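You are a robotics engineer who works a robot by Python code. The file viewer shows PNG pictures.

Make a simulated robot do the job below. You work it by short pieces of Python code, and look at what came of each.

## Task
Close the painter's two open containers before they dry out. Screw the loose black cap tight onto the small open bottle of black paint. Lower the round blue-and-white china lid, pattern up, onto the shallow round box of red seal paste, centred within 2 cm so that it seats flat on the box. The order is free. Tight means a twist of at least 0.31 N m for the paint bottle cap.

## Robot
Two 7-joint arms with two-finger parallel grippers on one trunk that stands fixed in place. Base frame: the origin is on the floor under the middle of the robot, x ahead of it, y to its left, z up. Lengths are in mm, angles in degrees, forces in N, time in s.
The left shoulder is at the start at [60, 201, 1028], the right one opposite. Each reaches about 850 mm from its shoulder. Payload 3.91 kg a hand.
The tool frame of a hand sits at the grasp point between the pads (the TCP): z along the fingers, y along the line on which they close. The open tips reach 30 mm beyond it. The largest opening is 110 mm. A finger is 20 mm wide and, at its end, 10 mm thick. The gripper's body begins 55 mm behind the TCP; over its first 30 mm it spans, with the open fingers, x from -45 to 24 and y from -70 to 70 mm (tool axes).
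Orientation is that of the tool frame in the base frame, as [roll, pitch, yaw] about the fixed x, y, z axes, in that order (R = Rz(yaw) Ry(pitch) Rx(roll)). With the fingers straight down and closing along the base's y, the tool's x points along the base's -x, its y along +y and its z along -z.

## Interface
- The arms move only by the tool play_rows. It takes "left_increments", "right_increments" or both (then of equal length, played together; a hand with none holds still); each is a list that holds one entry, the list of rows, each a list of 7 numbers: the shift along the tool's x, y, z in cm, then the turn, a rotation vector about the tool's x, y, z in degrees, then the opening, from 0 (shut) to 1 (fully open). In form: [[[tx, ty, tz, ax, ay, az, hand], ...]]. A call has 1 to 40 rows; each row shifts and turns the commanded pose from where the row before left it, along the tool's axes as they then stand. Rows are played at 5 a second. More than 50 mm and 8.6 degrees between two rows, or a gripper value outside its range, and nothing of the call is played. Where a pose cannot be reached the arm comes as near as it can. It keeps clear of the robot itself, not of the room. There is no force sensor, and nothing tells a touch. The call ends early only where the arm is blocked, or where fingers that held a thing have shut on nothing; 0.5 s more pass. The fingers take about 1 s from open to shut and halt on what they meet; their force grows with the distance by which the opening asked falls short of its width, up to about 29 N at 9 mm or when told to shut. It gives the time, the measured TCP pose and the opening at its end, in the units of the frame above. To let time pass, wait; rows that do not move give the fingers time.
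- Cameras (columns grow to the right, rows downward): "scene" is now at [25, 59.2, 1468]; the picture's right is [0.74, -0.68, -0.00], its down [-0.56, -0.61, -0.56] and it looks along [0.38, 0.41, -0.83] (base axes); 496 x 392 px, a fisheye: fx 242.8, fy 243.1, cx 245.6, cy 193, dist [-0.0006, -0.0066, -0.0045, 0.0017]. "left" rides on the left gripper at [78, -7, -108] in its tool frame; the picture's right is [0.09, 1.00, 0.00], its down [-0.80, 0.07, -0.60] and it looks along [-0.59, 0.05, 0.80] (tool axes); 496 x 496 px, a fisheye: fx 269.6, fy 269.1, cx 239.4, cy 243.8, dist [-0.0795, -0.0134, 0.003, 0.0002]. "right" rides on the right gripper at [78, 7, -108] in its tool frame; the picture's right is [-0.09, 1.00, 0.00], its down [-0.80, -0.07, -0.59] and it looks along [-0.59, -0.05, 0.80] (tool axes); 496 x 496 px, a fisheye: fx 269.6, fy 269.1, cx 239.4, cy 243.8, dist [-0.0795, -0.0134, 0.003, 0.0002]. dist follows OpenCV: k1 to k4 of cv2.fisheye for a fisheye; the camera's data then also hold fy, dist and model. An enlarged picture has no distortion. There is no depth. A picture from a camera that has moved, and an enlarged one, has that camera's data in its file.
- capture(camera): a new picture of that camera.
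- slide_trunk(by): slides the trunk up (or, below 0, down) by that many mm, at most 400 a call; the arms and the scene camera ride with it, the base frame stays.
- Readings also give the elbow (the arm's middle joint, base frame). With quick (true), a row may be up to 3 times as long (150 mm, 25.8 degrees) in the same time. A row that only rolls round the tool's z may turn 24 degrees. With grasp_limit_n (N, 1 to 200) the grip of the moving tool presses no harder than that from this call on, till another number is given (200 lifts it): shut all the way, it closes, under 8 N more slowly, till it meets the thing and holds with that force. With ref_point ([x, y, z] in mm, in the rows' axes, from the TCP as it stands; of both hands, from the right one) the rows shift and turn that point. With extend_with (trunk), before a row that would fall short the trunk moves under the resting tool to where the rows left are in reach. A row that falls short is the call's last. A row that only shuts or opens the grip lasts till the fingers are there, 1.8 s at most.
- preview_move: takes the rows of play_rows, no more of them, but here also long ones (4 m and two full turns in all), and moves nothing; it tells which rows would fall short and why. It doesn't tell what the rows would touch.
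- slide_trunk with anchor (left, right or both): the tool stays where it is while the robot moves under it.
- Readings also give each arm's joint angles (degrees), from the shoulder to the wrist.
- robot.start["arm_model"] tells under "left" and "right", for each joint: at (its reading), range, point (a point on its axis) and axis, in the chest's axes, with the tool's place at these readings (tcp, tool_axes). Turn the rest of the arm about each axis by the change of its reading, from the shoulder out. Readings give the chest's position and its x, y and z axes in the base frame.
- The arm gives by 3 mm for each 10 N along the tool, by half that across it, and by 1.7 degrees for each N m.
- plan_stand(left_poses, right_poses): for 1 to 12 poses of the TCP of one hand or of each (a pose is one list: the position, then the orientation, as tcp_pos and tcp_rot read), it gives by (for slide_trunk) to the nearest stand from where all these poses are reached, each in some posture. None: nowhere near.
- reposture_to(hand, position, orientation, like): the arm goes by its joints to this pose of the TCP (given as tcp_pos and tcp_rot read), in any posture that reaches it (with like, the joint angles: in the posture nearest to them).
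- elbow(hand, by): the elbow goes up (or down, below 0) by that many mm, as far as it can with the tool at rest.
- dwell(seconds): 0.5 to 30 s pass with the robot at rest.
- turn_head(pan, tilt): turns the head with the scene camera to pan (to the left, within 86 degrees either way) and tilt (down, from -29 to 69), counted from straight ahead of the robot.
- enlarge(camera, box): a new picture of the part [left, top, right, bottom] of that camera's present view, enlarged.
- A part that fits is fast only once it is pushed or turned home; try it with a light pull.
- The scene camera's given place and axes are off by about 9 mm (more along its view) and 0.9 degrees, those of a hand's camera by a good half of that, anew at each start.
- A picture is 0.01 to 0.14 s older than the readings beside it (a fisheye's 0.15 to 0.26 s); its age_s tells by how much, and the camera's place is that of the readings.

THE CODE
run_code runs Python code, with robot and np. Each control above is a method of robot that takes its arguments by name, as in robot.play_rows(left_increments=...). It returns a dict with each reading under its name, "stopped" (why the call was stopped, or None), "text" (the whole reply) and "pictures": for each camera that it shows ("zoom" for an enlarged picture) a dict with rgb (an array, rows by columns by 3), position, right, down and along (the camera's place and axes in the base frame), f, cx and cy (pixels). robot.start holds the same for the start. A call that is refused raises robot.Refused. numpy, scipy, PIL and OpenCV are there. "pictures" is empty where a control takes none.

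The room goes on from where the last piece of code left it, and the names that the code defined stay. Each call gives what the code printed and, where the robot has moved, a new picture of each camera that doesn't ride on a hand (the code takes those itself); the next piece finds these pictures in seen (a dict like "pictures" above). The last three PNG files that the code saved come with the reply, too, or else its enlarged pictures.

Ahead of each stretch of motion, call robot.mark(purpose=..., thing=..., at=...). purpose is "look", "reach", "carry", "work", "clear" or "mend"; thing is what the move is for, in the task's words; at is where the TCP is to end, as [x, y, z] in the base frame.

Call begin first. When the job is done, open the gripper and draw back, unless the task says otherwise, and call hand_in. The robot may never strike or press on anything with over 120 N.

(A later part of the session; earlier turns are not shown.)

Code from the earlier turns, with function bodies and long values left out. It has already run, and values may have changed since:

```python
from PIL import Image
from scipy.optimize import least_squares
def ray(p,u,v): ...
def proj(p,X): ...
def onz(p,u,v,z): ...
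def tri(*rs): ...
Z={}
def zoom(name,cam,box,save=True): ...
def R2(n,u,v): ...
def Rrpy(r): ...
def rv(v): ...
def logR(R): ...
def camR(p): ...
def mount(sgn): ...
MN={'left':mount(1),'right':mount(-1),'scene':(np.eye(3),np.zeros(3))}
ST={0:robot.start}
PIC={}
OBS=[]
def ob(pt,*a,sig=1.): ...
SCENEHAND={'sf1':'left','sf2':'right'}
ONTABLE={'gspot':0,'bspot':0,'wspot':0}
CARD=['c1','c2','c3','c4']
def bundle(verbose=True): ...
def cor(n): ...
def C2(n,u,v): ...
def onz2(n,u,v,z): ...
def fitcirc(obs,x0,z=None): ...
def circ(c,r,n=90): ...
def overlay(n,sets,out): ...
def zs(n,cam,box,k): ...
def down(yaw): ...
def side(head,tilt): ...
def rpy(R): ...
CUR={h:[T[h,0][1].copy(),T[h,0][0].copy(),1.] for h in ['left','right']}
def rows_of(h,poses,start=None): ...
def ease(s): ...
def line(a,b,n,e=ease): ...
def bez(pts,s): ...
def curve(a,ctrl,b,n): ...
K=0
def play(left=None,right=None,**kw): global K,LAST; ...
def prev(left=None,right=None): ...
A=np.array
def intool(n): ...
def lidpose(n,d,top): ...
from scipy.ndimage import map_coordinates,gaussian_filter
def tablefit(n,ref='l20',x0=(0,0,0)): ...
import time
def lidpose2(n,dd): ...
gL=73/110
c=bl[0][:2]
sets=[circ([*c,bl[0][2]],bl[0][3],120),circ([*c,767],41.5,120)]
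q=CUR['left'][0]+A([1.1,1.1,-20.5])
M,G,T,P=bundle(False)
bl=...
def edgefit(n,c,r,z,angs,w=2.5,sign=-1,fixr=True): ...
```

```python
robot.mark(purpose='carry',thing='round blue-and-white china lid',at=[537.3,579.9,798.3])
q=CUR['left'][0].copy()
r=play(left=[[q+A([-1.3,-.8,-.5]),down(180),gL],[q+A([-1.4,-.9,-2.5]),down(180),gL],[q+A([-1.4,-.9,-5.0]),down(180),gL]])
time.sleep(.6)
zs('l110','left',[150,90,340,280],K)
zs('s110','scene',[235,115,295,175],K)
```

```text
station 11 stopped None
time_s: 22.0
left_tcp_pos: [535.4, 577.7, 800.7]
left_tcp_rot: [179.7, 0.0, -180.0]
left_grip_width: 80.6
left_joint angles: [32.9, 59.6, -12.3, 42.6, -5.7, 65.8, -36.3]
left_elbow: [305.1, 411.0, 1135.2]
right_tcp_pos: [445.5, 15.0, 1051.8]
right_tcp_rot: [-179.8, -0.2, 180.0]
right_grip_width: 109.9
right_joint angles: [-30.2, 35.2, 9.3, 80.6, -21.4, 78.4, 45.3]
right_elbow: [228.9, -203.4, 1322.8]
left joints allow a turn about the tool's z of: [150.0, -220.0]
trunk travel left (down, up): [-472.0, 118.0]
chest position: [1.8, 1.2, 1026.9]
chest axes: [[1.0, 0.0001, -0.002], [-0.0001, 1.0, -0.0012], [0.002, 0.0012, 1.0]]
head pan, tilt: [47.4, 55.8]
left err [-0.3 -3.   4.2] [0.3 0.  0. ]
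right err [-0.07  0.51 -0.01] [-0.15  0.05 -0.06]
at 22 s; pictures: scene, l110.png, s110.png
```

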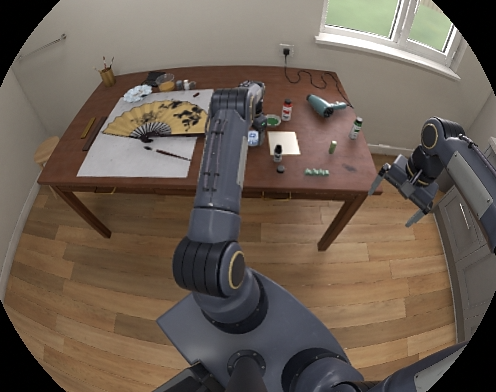

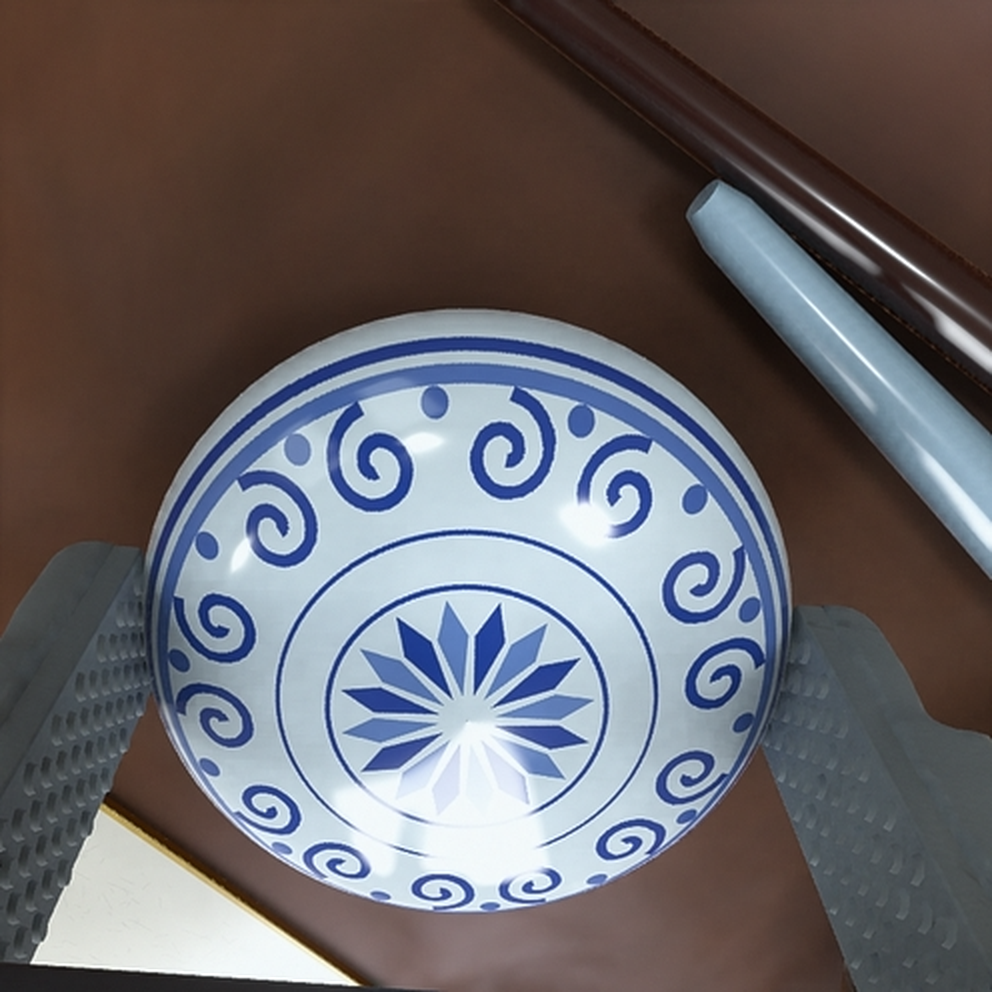

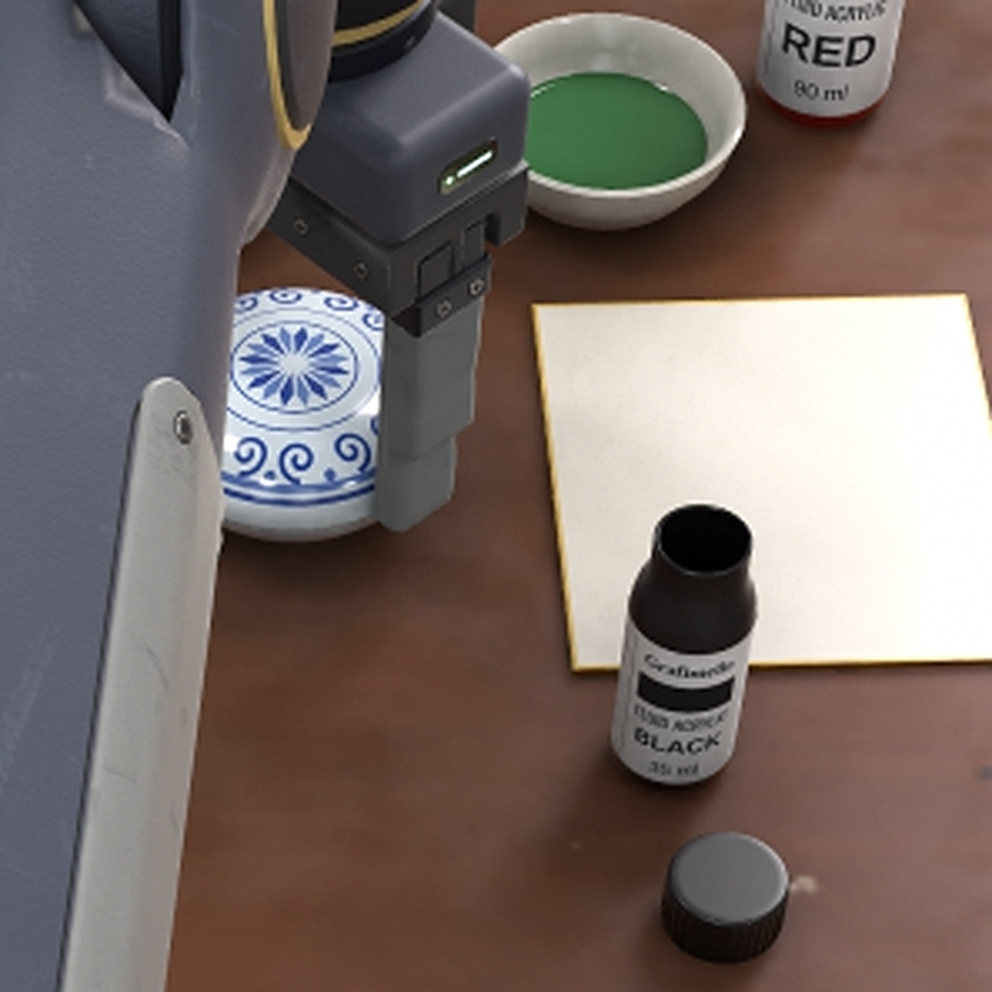

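```python
ob('brush2','l110',703,198);ob('c3','s110',532,305);ob('c1','s110',573,670);ob('c4','s110',966,294)
ob('mouth','s110',704,538);ob('captop','s110',728,877)
ob('T_si-','s110',300,227);ob('T_so-','s110',361,270);SCENEHAND['s110']='left'
ob('lid11','s110',294,365,'l110',467,720);ob('lid11b','s110',270,477,'l110',297,450);ob('lid11c','s110',330,476,'l110',207,546)
M,G,T,P=bundle(False)
print(P['lid9'],P['lid10'],P['lid11'],T['left',11][1])
bl=fitcirc({'s2':[(612,306),(821,308),(717,379),(716,234)],'l3':[(163,545),(534,500),(370,377),(325,677)]},[540,590,768,42]);print(bl)
zs('r110','right',[450,160,495,215],K)
Image.open('r110.png').crop((570,800,820,992)).resize((1000,768),Image.LANCZOS).save('r110.png')
for b in ([465,180,490,205],[430,170,480,220]):
    z=robot.enlarge(camera='right',box=b);print(z['text'],z['pictures']['zoom']['f'])
Image.fromarray(z['pictures']['zoom']['rgb']).resize((992,992),Image.LANCZOS).save('o.png')
```

```text
[535.97 578.79 812.65] [539.53 580.8  790.42] [536.31 579.04 788.03] [536.   578.9  800.26]
(array([537.5 , 580.21, 771.3 ,  35.17]), np.float64(0.26836351764392397))
3.80 times; it has an f, cx and cy of its own 1023.4
2.70 times; it has an f, cx and cy of its own 728.8
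at 22 s; pictures: r110.png, o.png
```

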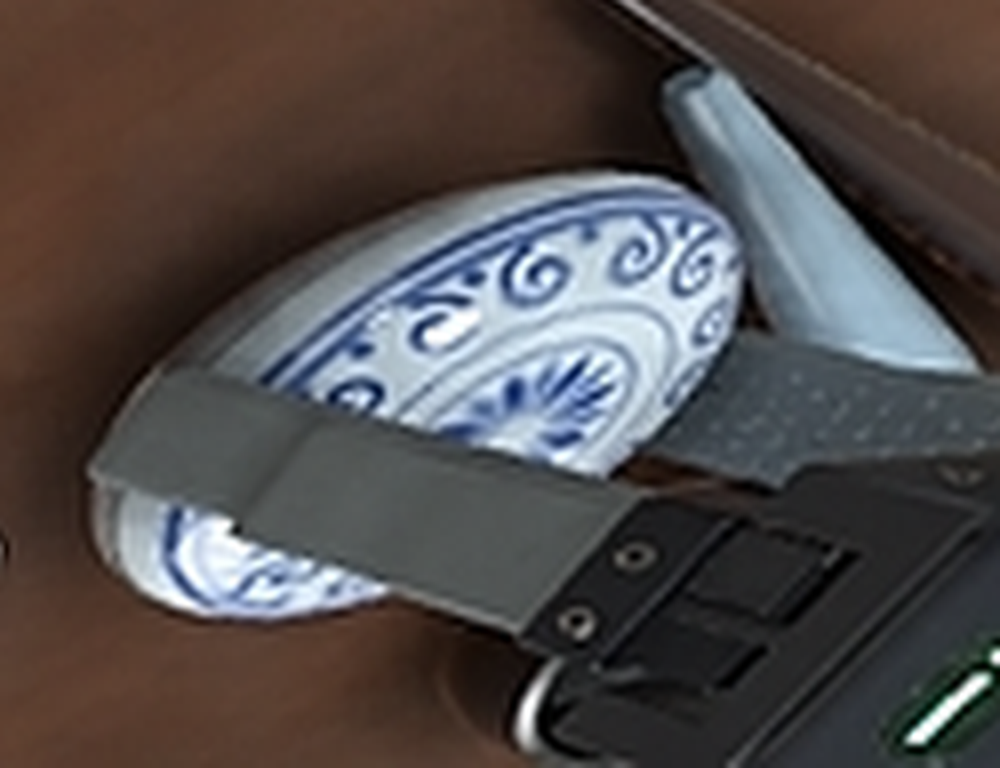

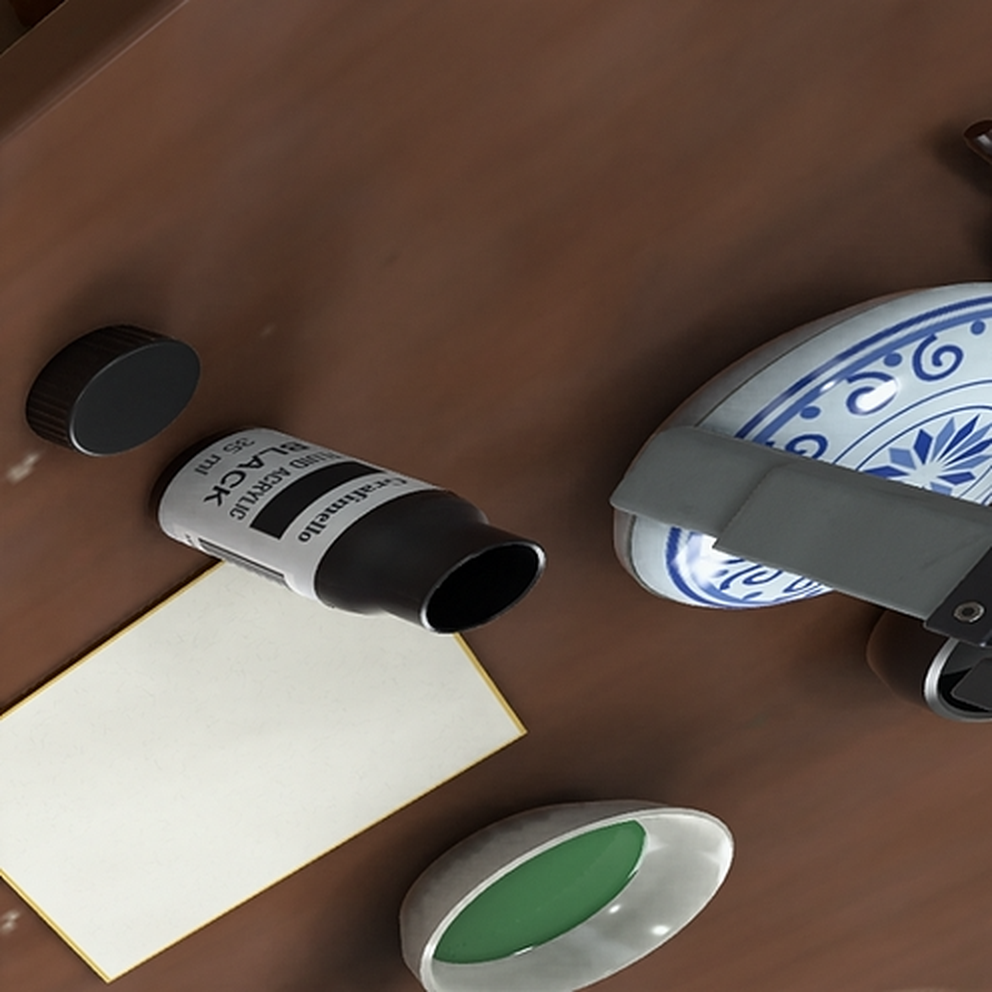

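```python
c=bl[0][:2]
def prof(n,c,az,z,rr,span=12):
    p=cor(n);im=Z[n]['rgb'].astype(float);out=0
    for a in np.radians(az+np.linspace(-span,span,13)):
        uv=proj(p,np.c_[c[0]+rr*np.cos(a),c[1]+rr*np.sin(a),np.full(len(rr),z)])
        out=out+A([map_coordinates(im[...,k],[uv[:,1],uv[:,0]],order=3) for k in range(3)])/13
    return out
for n in ['l3','s3','s2','r1']:
    d=c-cor(n)['position'][:2];az=np.degrees(np.arctan2(d[1],d[0]))
    for z in (767.5,768.5,769.5,770.5):
        print(n,z,edgefit(n,c,41.3,z,az+np.arange(-85,86,5),w=2.5,fixr=False))
# lid height on the table: near silhouette
for n in ['s4','r1','l20']:
    cc=P['lidtop'];d=cc[:2]-cor(n)['position'][:2];az=np.degrees(np.arctan2(d[1],d[0]))+180
    for h in (17,18,19): print(n,h,edgefit(n,cc[:2],41.5,cc[2]-h,az+np.arange(-55,56,5),w=2.5,fixr=True),cc)
```

```text
l3 767.5 (array([538.56, 580.52,  41.65]), np.float64(0.01966731536121813))
l3 768.5 (array([537.86, 580.21,  41.57]), np.float64(0.024368319528221605))
l3 769.5 (array([537.17, 579.9 ,  41.46]), np.float64(0.030206540805501447))
l3 770.5 (array([536.47, 579.59,  41.37]), np.float64(0.02484462586343028))
s3 767.5 (array([538.62, 581.52,  41.66]), np.float64(0.05568051748723235))
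s3 768.5 (array([537.89, 580.76,  41.6 ]), np.float64(0.0456802040003339))
s3 769.5 (array([537.16, 580.09,  41.51]), np.float64(0.06533368597041544))
s3 770.5 (array([536.41, 579.31,  41.48]), np.float64(0.06504113605320327))
s2 767.5 (array([538.66, 581.7 ,  41.6 ]), np.float64(0.06530799283946465))
s2 768.5 (array([537.98, 581.  ,  41.49]), np.float64(0.05486235477513901))
s2 769.5 (array([537.23, 580.18,  41.49]), np.float64(0.042918388248985195))
s2 770.5 (array([536.52, 579.47,  41.39]), np.float64(0.06279705427149906))
r1 767.5 (array([537.81, 581.59,  42.5 ]), np.float64(0.13948948875466272))
r1 768.5 (array([538.1 , 582.07,  41.89]), np.float64(0.1593973775049804))
r1 769.5 (array([537.97, 581.45,  41.39]), np.float64(0.17010682319700265))
r1 770.5 (array([537.48, 579.86,  41.33]), np.float64(0.208996440885862))
s4 17 (array([316.46, 575.19,  41.5 ]), np.float64(0.05065667631692605)) [317.06 576.04 767.85]
s4 18 (array([316.81, 575.88,  41.5 ]), np.float64(0.05926535230057084)) [317.06 576.04 767.85]
s4 19 (array([317.2 , 576.54,  41.5 ]), np.float64(0.05640034168271768)) [317.06 576.04 767.85]
r1 17 (array([317.4 , 574.77,  41.5 ]), np.float64(0.07230159959324567)) [317.06 576.04 767.85]
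r1 18 (array([317.35, 576.05,  41.5 ]), np.float64(0.09437703187482782)) [317.06 576.04 767.85]
r1 19 (array([317.21, 577.31,  41.5 ]), np.float64(0.07249055113663871)) [317.06 576.04 767.85]
l20 17 (array([317.04, 575.84,  41.5 ]), np.float64(0.04332449695124296)) [317.06 576.04 767.85]
l20 18 (array([317.21, 575.87,  41.5 ]), np.float64(0.029810375080010942)) [317.06 576.04 767.85]
l20 19 (array([317.38, 575.88,  41.5 ]), np.float64(0.017700289632259114)) [317.06 576.04 767.85]
at 22 s; pictures: none, as the robot has not moved
```

```python
robot.mark(purpose='clear',thing='round blue-and-white china lid',at=[536,579,801])
q=CUR['left'][0]+A([0,0,2.6])
r=play(left=[[q,down(180),gL],[q,down(180),.87]])
time.sleep(.6)
zs('l120','left',[150,90,340,280],K)
zs('s120','scene',[235,115,295,175],K)
zs('r120','right',[465,180,490,205],K)
```

```text
station 12 stopped None
time_s: 22.9
left_tcp_pos: [537.0, 579.0, 800.6]
left_tcp_rot: [179.8, -0.1, -180.0]
left_grip_width: 95.6
left_joint angles: [32.9, 59.6, -12.3, 42.4, -5.7, 66.1, -36.3]
left_elbow: [305.1, 411.0, 1135.2]
right_tcp_pos: [445.7, 15.1, 1051.8]
right_tcp_rot: [-179.8, -0.2, 180.0]
right_grip_width: 109.9
right_joint angles: [-30.2, 35.2, 9.3, 80.6, -21.4, 78.5, 45.3]
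right_elbow: [228.9, -203.4, 1322.8]
left joints allow a turn about the tool's z of: [140.0, -220.0]
trunk travel left (down, up): [-472.0, 118.0]
chest position: [2.0, 1.3, 1026.8]
chest axes: [[1.0, 0.0, -0.0023], [0.0, 1.0, -0.0013], [0.0023, 0.0013, 1.0]]
head pan, tilt: [47.4, 55.8]
left err [ 1.3 -1.7  1.5] [ 0.2  0.1 -0. ]
right err [ 0.13  0.61 -0.01] [-0.15  0.05 -0.06]
at 23 s; pictures: scene, l120.png, s120.png, r120.png
```

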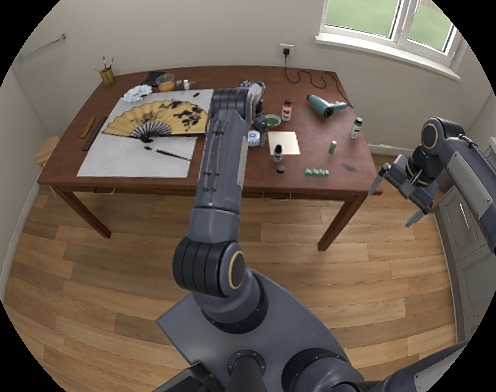

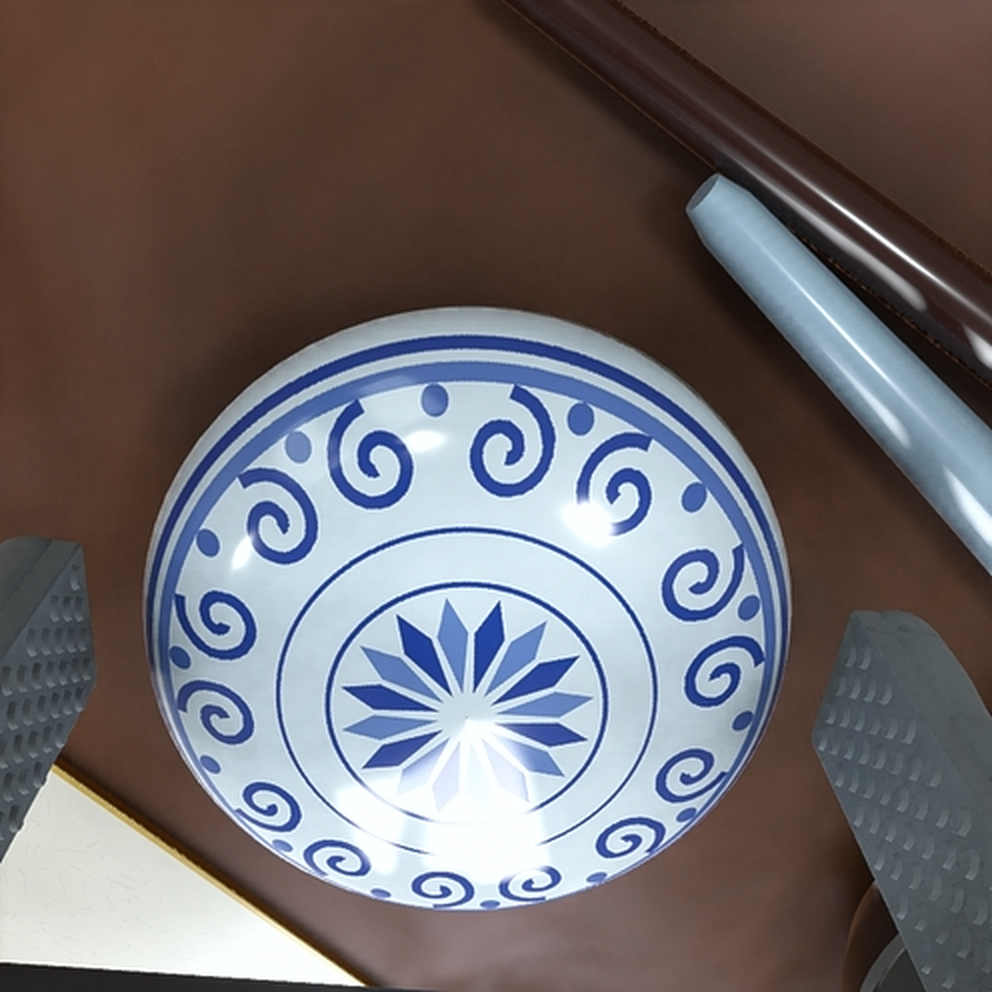

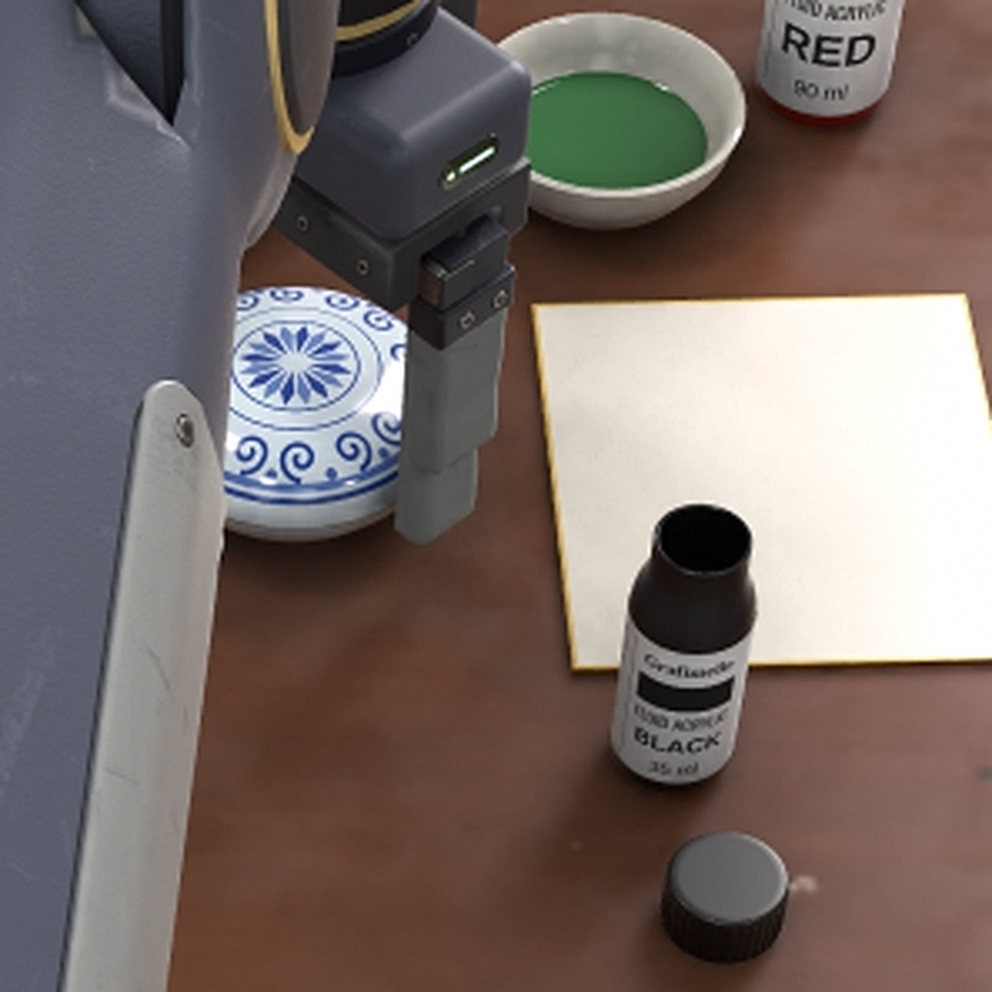

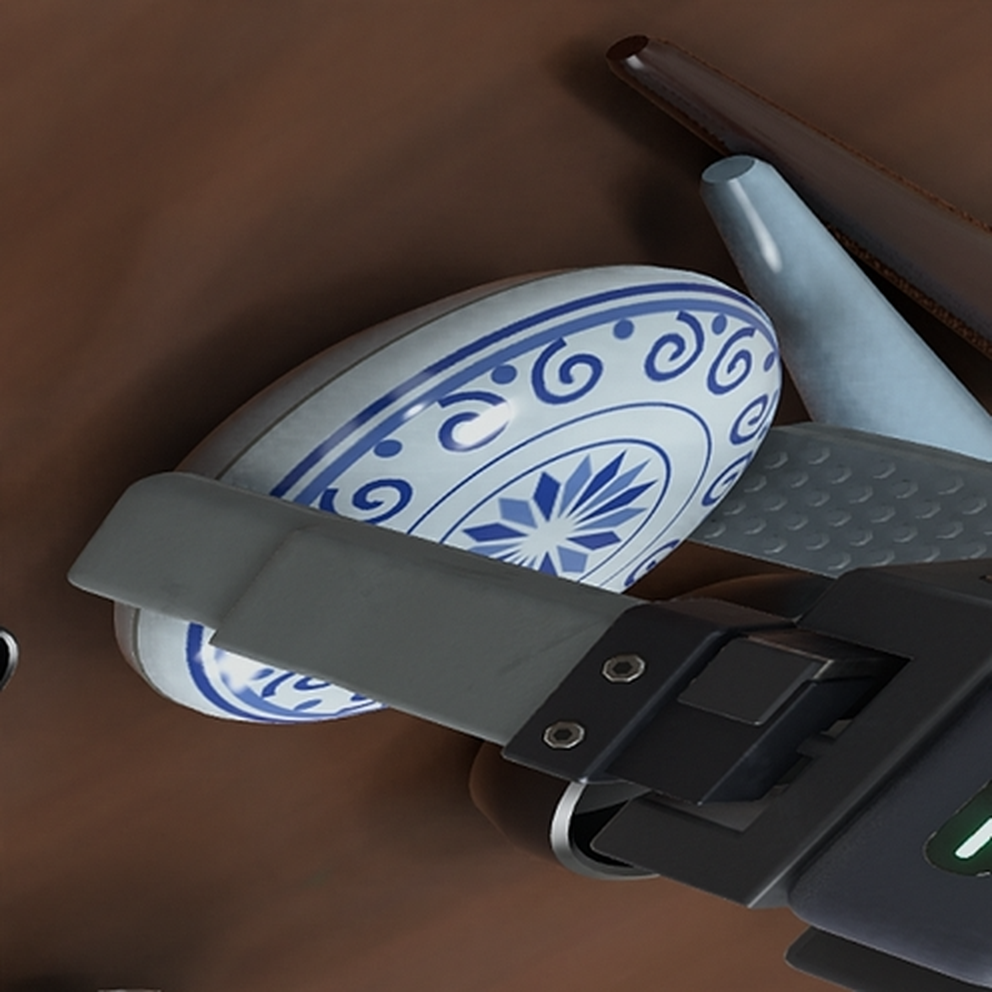

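```python
def toolray(n,h,u,v,mirror=False):
    o,d=C2(n,u,v);R,t=T[h,PIC[n][1]];o=R.T@(o-t);d=R.T@d
    if mirror: o=o*[1,-1,1];d=d*[1,-1,1]
    return o,d
print('cube',tri(toolray('sf1','left',138,215),toolray('sf2','right',403,495,True)))
def onx(n,h,u,v,x):
    o,d=toolray(n,h,u,v);return o+d*(x-o[0])/d[0]
print('rail corner',onx('sf1','left',582,508,24),'housing top',onx('sf1','left',560,305,24),'bump top corner',onx('sf1','left',684,150,-45))
print(M['left'][1],M['right'][1])
def boxpts(lo,hi,st=6):
    g=[np.linspace(a,b,max(2,int((b-a)/st)+1)) for a,b in zip(lo,hi)];X=A(np.meshgrid(*g)).reshape(3,-1).T
    return X[((X==A(lo))|(X==A(hi))).any(1)]
def handpts(h,w):
    S=[boxpts([-24,-56,-75],[24,56,-55]),boxpts([-26,-58,-108],[26,58,-75]),boxpts([-45,-25,-105],[-24,25,-55])]
    for s in (1,-1): S+=[boxpts([-10,w/2,10],[10,w/2+10,30])*[1,s,1],boxpts([-12,w/2,-70],[12,w/2+15,10])*[1,s,1]]
    Rm,tm=MN[h];S.append(boxpts([-17,-17,-32],[17,17,2])@Rm.T+tm)
    for z in range(-250,-105,10): S.append(circ([0,0,z],46,40))
    return np.vstack(S)
for n,h in (('sf1','left'),('sf2','right')):
    R,t=T[h,0];overlay(n,[handpts(h,110)@R.T+t],'o_%s.png'%n)
```

```text
cube (array([  85.41,   -7.26, -125.53]), [0.39, 0.39])
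rail corner [ 24.   -56.31 -56.96] housing top [  24.    -54.73 -102.78] bump top corner [-45.   -12.91 -91.74]
[  69.46   -6.61 -101.11] [  79.25   11.27 -100.84]
at 23 s; pictures: o_sf1.png, o_sf2.png
```

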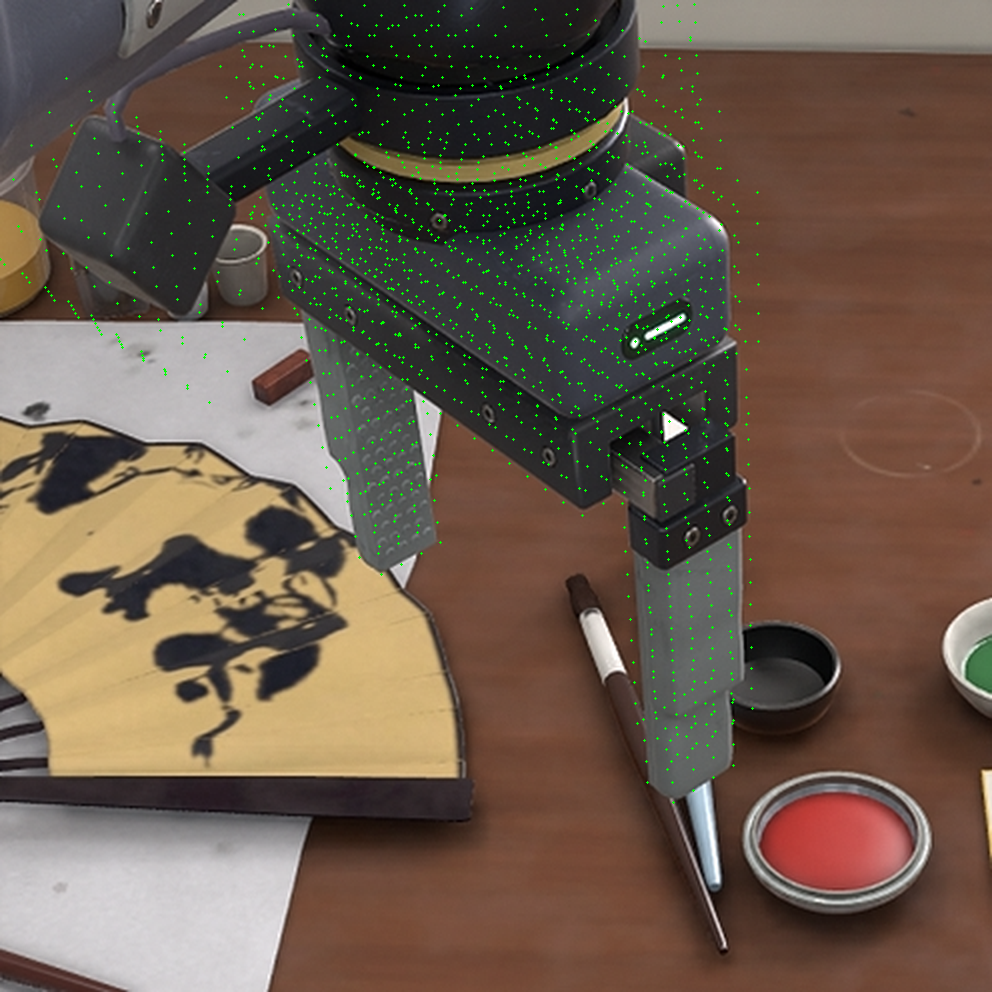

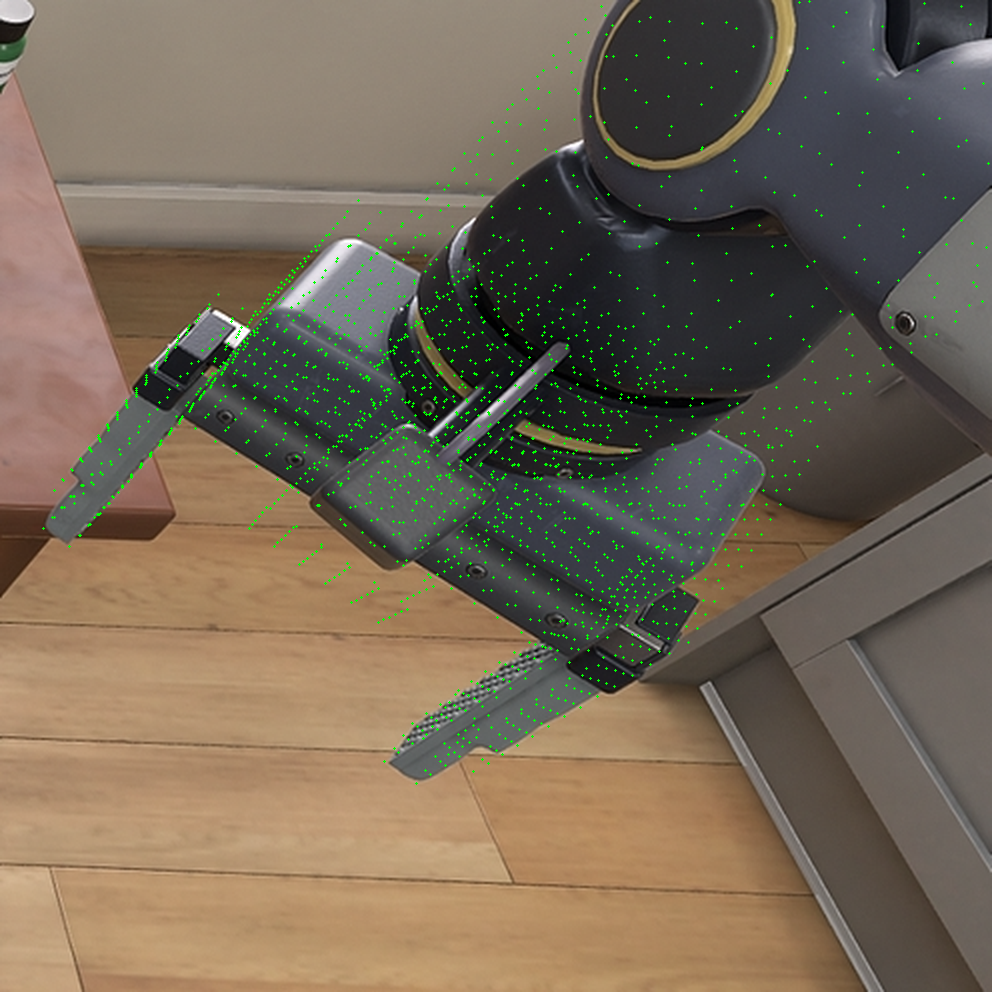

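```python
from scipy.spatial import cKDTree
B=P['mouth'].copy();CAP=P['captop'].copy();print(B,CAP,G[6])
HL=handpts('left',45);HR=handpts('right',32)
swp=cKDTree(np.c_[np.hypot(HL[:,0],HL[:,1]),842-HL[:,2]])
for th,zc,dd in [(10,787,16),(12,785,16),(14,783,16),(16,781,16),(18,778,16)]:
    Rs=side(53,th);pb=A([B[0],B[1],zc])-dd*Rs[:,2];W=HR@Rs.T+pb
    d=swp.query(np.c_[np.hypot(*(W[:,:2]-B[:2]).T),W[:,2]])[0]
    print(th,zc,'table',round(W[:,2].min()-750.5,1),'fingers',d[HR[:,2]>-50].min().round(1),'body',d[HR[:,2]<=-50].min().round(1))
Rs=side(53,14);pb=A([B[0],B[1],784.])-16*Rs[:,2]
pre=[pb-170*Rs[:,2],Rs,.55]
N=24
PR=curve(CUR['right'],[A([380,170,900.])],pre,N)
PL=curve(CUR['left'],[A([536,582,960.]),A([515,440,925.]),A([508,380,925.])],[A([CAP[0]-.5,CAP[1]+1.3,812.]),down(255),.45],N)
for i,l in enumerate(PL):
    s=(i+1)/N;l[2]=.87+(.45-.87)*ease((s-.25)/.4);l[1]=down(180+75*ease((s-.12)/.65))
rw=A(rows_of('right',PR));print(np.linalg.norm(rw[:,3:6],axis=1).max(),np.linalg.norm(rw[:,:3],axis=1).max())
def botd(W): return np.hypot(np.maximum(np.hypot(*(W[:,:2]-B[:2]).T)-16,0),np.maximum(W[:,2]-826.5,0)).min()
for l,r_ in zip(PL,PR):
    WL=handpts('left',110*l[2])@l[1].T+l[0];WR=handpts('right',110*r_[2])@r_[1].T+r_[0]
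    print(l[0],round(l[2],2),'bot',round(botd(WL)),'hands',round(cKDTree(WL).query(WR)[0].min()),'Rmin',round(WR[:,2].min()))
top=A([B[0],B[1],875.]);seat=A([B[0],B[1],843.])
L2=[[A([CAP[0],CAP[1],782]),down(255),.3],[A([CAP[0],CAP[1],875]),down(310),.3],[top,down(370),.3],[top,down(370),.3],[seat,down(370),.3],[seat,down(260),.3],[seat,down(150),.3],[seat,down(35),.3]]
R2_=[pre,pre,pre]+[[pb,Rs,.3]]*5
r=prev(PL+L2,PR+R2_)
```

```text
[538.3  441.11 826.26] [508.62 395.93 765.25] 750.306244042952
10 787 table 4.5 fingers 7.7 body 27.9
12 785 table 5.2 fingers 8.2 body 25.7
14 783 table 6.0 fingers 8.8 body 20.7
16 781 table 6.8 fingers 9.5 body 15.8
18 778 table 6.6 fingers 11.3 body 12.2
8.658681882317 2.3071871993043342
[535.7  580.7  802.33] 0.87 bot 61 hands 455 Rmin 1020
[535.68 580.48 811.32] 0.87 bot 61 hands 451 Rmin 1014
[535.53 579.41 824.66] 0.87 bot 60 hands 440 Rmin 1005
[535.14 576.73 840.69] 0.87 bot 57 hands 424 Rmin 993
[534.42 571.71 857.73] 0.87 bot 56 hands 405 Rmin 979
[533.28 563.82 874.26] 0.87 bot 52 hands 383 Rmin 964
[531.7  552.85 889.08] 0.86 bot 50 hands 358 Rmin 947
[529.69 538.92 901.34] 0.82 bot 52 hands 325 Rmin 931
[527.34 522.51 910.53] 0.77 bot 56 hands 289 Rmin 914
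[524.74 504.36 916.45] 0.71 bot 60 hands 255 Rmin 899
[522.04 485.4  919.16] 0.65 bot 63 hands 223 Rmin 885
[519.36 466.62 918.82] 0.58 bot 62 hands 196 Rmin 872
[516.85 448.98 915.68] 0.53 bot 59 hands 174 Rmin 860
[514.6  433.28 910.01] 0.48 bot 54 hands 156 Rmin 850
[512.69 420.11 902.09] 0.45 bot 46 hands 143 Rmin 842
[511.16 409.8  892.22] 0.45 bot 39 hands 131 Rmin 835
[509.99 402.4  880.74] 0.45 bot 32 hands 120 Rmin 829
[509.17 397.71 868.1 ] 0.45 bot 27 hands 111 Rmin 824
[508.64 395.32 854.93] 0.45 bot 27 hands 103 Rmin 818
[508.33 394.67 841.99] 0.45 bot 26 hands 92 Rmin 811
[508.18 395.12 830.22] 0.45 bot 25 hands 82 Rmin 806
[508.13 396.05 820.64] 0.45 bot 24 hands 72 Rmin 802
[508.12 396.89 814.27] 0.45 bot 23 hands 66 Rmin 799
[508.12 397.23 812.  ] 0.45 bot 23 hands 63 Rmin 799
every row is in reach
at 23 s; pictures: scene
```

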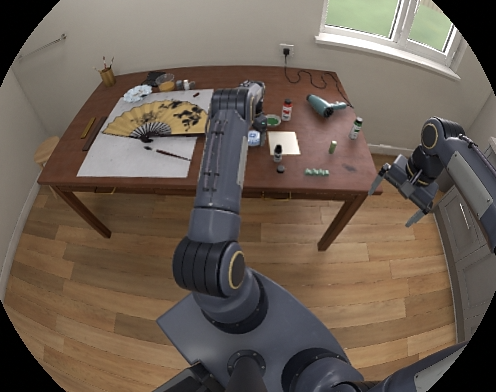

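```python
Rs=side(53,13);pb=A([B[0],B[1],785.])-16*Rs[:,2]
pre=[pb-165*Rs[:,2],Rs,.55]
N=25
PR=curve(CUR['right'],[A([390,170,900.])],pre,N)
PL=curve(CUR['left'],[A([536,582,940.]),A([515,440,915.]),A([508,388,915.])],[A([CAP[0]-.5,CAP[1]+1.3,808.]),down(255),.45],N)
for i,l in enumerate(PL):
    s=(i+1)/N;l[2]=.87+(.45-.87)*ease((s-.25)/.35);l[1]=down(180+75*ease((s-.12)/.65))
print(min(botd(handpts('left',110*l[2])@l[1].T+l[0]) for l in PL))
robot.mark(purpose='reach',thing='loose black cap',at=[508.6,396,784])
r=play(PL,PR)
time.sleep(.6)
zs('l130','left',[150,90,340,280],K)
zs('s130','scene',[235,115,335,215],K)
zs('r130','right',[150,60,370,300],K)
```

```text
22.18876820811653
station 13 stopped None
time_s: 29.1
left_tcp_pos: [509.7, 397.1, 810.1]
left_tcp_rot: [-179.9, 0.0, -105.3]
left_grip_width: 50.7
left_joint angles: [4.8, 47.0, -28.6, 83.2, 3.2, 44.9, 48.9]
left_elbow: [304.9, 298.8, 1237.8]
right_tcp_pos: [430.8, 299.6, 828.7]
right_tcp_rot: [179.2, -77.2, 54.0]
right_grip_width: 62.2
right_joint angles: [-1.9, 106.8, 55.9, 92.9, -9.6, -49.6, 94.9]
right_elbow: [383.4, -157.5, 936.0]
left joints allow a turn about the tool's z of: [260.0, -160.0]
right joints allow a turn about the tool's z of: [90.0, -260.0]
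trunk travel left (down, up): [-472.0, 118.0]
chest position: [2.1, 1.1, 1027.2]
chest axes: [[1.0, 0.0, -0.0024], [0.0, 1.0, -0.0012], [0.0024, 0.0012, 1.0]]
head pan, tilt: [47.4, 55.8]
left err [ 1.58 -0.13  2.1 ] [-0.03 -0.1  -0.3 ]
right err [-1.37 -0.66  2.98] [ 0.05 -0.26  0.22]
at 29 s; pictures: scene, l130.png, s130.png, r130.png
```

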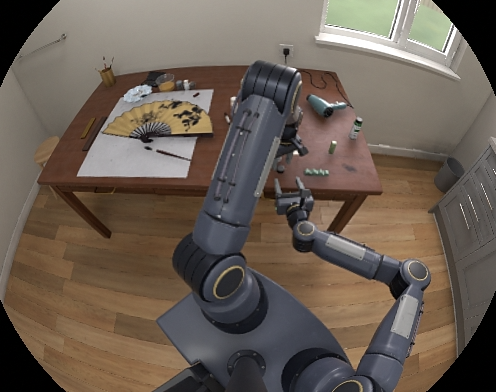

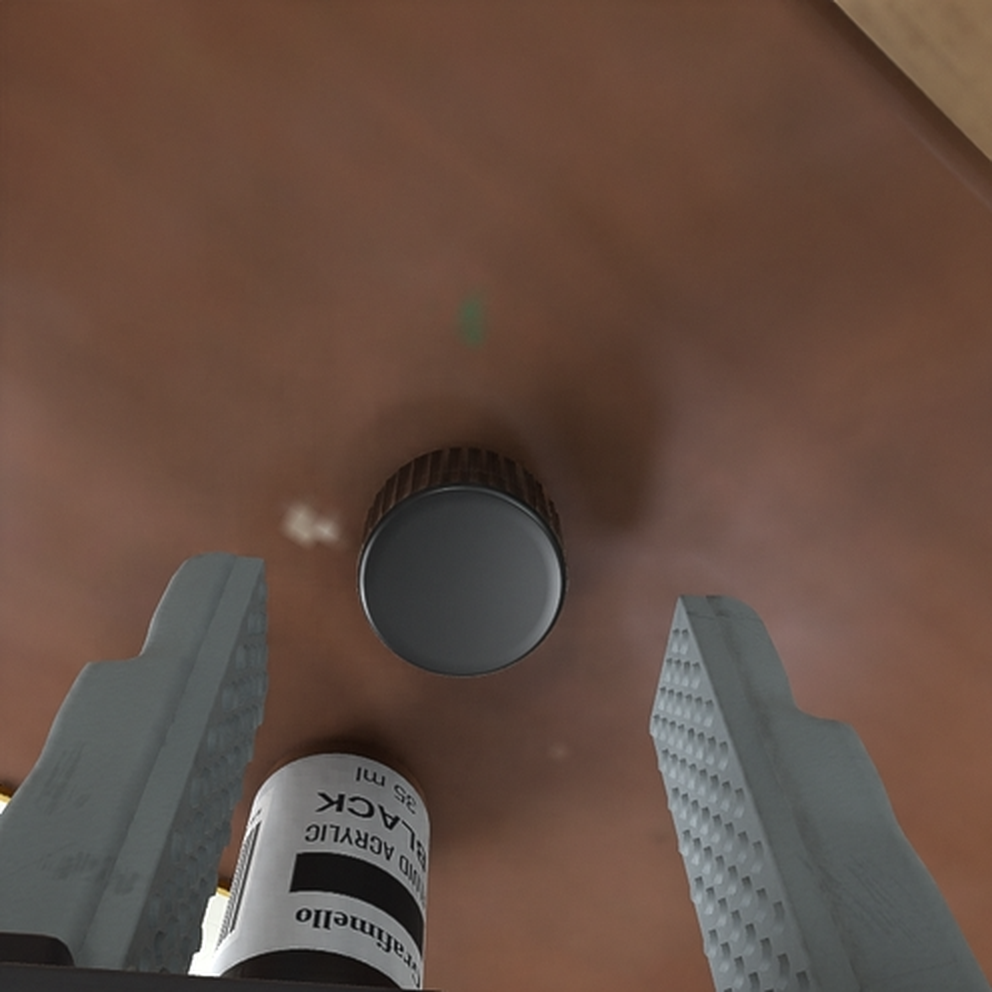

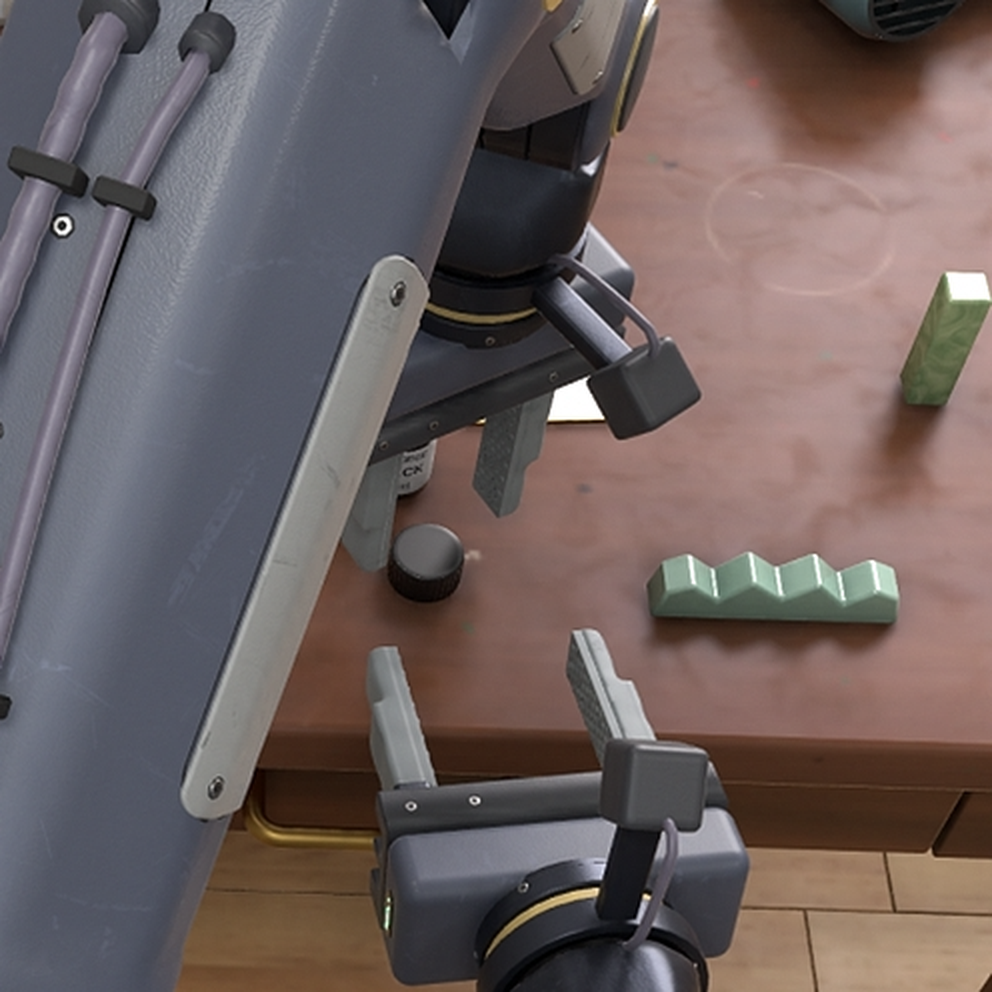

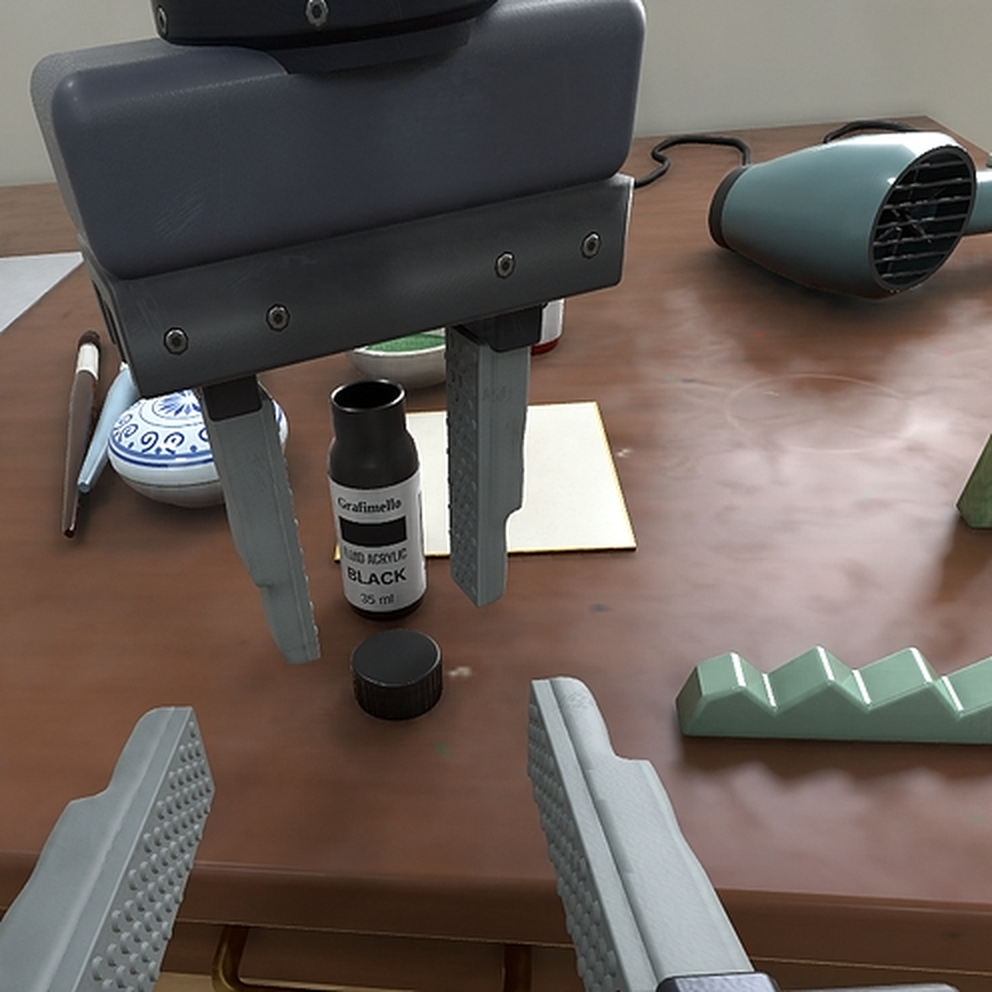

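```python
from scipy.sparse import lil_matrix
def bundle(show=()):
    keys=sorted({PIC[o[1]] for o in OBS}|{(SCENEHAND[o[1]],PIC[o[1]][1]) for o in OBS if o[1] in SCENEHAND})
    pts=sorted({o[0] for o in OBS if not o[0].startswith('T_')})
    nom={}
    for c,k in keys:
        pn=[n for n in PIC if PIC[n]==(c,k)];pri=[]
        if pn:
            p=Z[pn[0]];Rm,tm=MN[c];R=camR(p)@Rm.T;pri.append((R,p['position']-R@tm))
        if c!='scene': pri.append((Rrpy(ST[k][c+'_tcp_rot']),np.array(ST[k][c+'_tcp_pos'])))
        nom[c,k]=pri
    dirs=A([camR(Z[o[1]]).T@R2(o[1],o[2],o[3])[1] for o in OBS])
    X0=[]
    for q in pts:
        rs=[R2(o[1],o[2],o[3]) for o in OBS if o[0]==q];X0.append(P[q] if q in P else tri(*rs)[0])
    cams=['scene','left','right'];nk=len(keys)
    ci=A([cams.index(PIC[o[1]][0]) for o in OBS]);ki=A([keys.index(PIC[o[1]]) for o in OBS])
    isT=A([o[0].startswith('T_') for o in OBS]);pi=A([0 if t else pts.index(o[0]) for o,t in zip(OBS,isT)])
    TO=[o for o in OBS if o[0].startswith('T_')]
    hk=[(SCENEHAND.get(o[1],PIC[o[1]][0]),PIC[o[1]][1]) for o in TO];hi=A([keys.index(k) for k in hk])
    sg_=A([1 if o[0][-1]=='+' else -1 for o in TO]);ty=A([['a','b','so','si'].index(o[0][2:-1]) for o in TO])
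    w=A([ST[k][h+'_grip_width']/2 for h,k in hk]);w[w>54.5]=55
    fs=A([Z[o[1]]['f'] for o in OBS]);ws=A([o[4] for o in OBS])
    R0=A([nom[k][0][0] for k in keys]);t0=A([nom[k][0][1] for k in keys])
    pk=A([i for i,k in enumerate(keys) for _ in nom[k]]);pR=A([a for k in keys for a,_ in nom[k]]);pt=A([b for k in keys for _,b in nom[k]])
    MR=A([MN[c][0] for c in cams]);Mt=A([MN[c][1] for c in cams]);mv=lambda R,v:np.einsum('nij,nj->ni',R,v)
    def un(x):
        m=x[:18].reshape(3,6);t=x[27:27+6*nk].reshape(-1,6)
        return MR@rv(m[:,3:]),Mt+mv(MR,m[:,:3]),x[18:27],rv(t[:,3:])@R0,t0+t[:,:3],x[27+6*nk:].reshape(-1,3)
    def res(x,rep=False):
        mR,mt,g,R,t,PP=un(x);X=PP[pi].copy()
        L=A([[g[0],g[8],g[1]],[-g[0],g[8],g[1]],[g[2],g[3],g[5]],[g[2],g[4],g[5]]])[ty];L[:,1]=(L[:,1]+w*(ty<2))*sg_
        X[isT]=mv(R[hi],L)+t[hi]
        v=mv((R[ki]@mR[ci]).transpose(0,2,1),X-t[ki]-mv(R[ki],mt[ci]));D=np.linalg.norm(v,axis=1);e=v/D[:,None]-dirs
        sg=np.hypot(.6/fs,.2/D)*ws
        if rep:
            for o,a,b,d in zip(OBS,np.linalg.norm(e,axis=1),sg,D):
                if a/b>2.5: print('  res',o[:2],round(a*d,2))
        return np.r_[(e/sg[:,None]).ravel(),x[:18]/([5,5,8,.55,.55,.55]+[3,3,6,.35,.35,.35]*2),(g[0]-10)/.7,(g[1]-29.7)/.3,(g[8]-.7)/.4,
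            ((t[pk]-pt)/.7).ravel(),(logR(R[pk]@pR.transpose(0,2,1))/.15).ravel(),
            [(PP[pts.index(q)][2]-g[6]-ONTABLE[q])/.2 for q in ONTABLE],[(PP[pts.index(q)][2]-g[7])/.2 for q in CARD]]
    x0=np.r_[np.zeros(18),G,np.zeros(6*nk),np.ravel(X0)]
    s=least_squares(res,x0,x_scale='jac',max_nfev=6);s=least_squares(res,s.x,loss='soft_l1',f_scale=2.,x_scale='jac')
    mR,mt,g,R,t,PP=un(s.x);res(s.x,True);print('cost',round(s.cost,1),'mounts',s.x[:18].reshape(3,6),'g',g)
    Pn=dict(zip(pts,PP))
    for q in show: print(q,Pn[q])
    return {c:(mR[i],mt[i]) for i,c in enumerate(cams)},g,{k:(R[i],t[i]) for i,k in enumerate(keys)},Pn
def alias(n,h):
    m=n+h[0].upper();Z[m]=Z[n];PIC[m]=PIC[n];SCENEHAND[m]=h;return m
a=alias('r130','left');b=alias('s130','left');c=alias('s130','right')
ob('T_so+',a,176,341,b,384,444);ob('T_si+',a,277,317,b,434,426);ob('T_si-',a,505,265,b,554,377,c,475,800);ob('T_so-',a,591,244,c,411,806)
ob('T_a+',a,319,659,'l130',680,596,'r130',531,680);ob('T_a-',a,478,607,'l130',264,559,'r130',191,707)
ob('T_b-','r130',215,788);ob('T_b+','l130',650,725)
ob('captop','l130',462,580,'s130',428,550,'r130',397,655);ob('mouth','r130',368,396)
ob('gspot','l130',472,321,'r130',443,749,sig=2);ob('wspot','l130',560,752);ob('bspot','s130',585,489,'r130',599,608)
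ob('c2','r130',636,548);ob('c4','r130',596,402);ob('brush1','r130',69,534);ob('brush2','r130',84,488)
M,G,T,P=bundle(['captop','mouth'])
for h in CUR: print(h,T[h,13][1],rpy(T[h,13][0]))
zs('r131','right',[205,140,265,245],K)
B=P['mouth'].copy();CAP=P['captop'].copy()
S=[circ(CAP,14),circ([*CAP[:2],G[6]],15),circ(B,11.7),circ([*B[:2],B[2]-12],11.7),circ([*B[:2],800],15.5),circ([*B[:2],755],15.5)]
overlay('r131',S,'o1.png');overlay('l130',S,'o2.png')
```

```text
res ('T_a+', 'sf1') 1.45
cost 69.5 mounts [[ 0.72 -0.61  1.79 -0.71 -0.29  0.08]
 [-0.54  2.99 10.44 -0.38  0.04 -0.35]
 [ 4.35 -5.3   4.66  0.13  0.02 -0.08]] g [  9.71  29.69  23.84  45.91  25.22 -64.75 750.72 751.78   1.01]
captop [508.56 395.65 765.62]
mouth [538.49 441.08 826.26]
left [508.1  397.39 810.81] [-179.89   -0.   -105.29]
right [430.71 299.07 827.79] [179.27 -77.2   53.94]
at 29 s; pictures: r131.png, o1.png, o2.png
```

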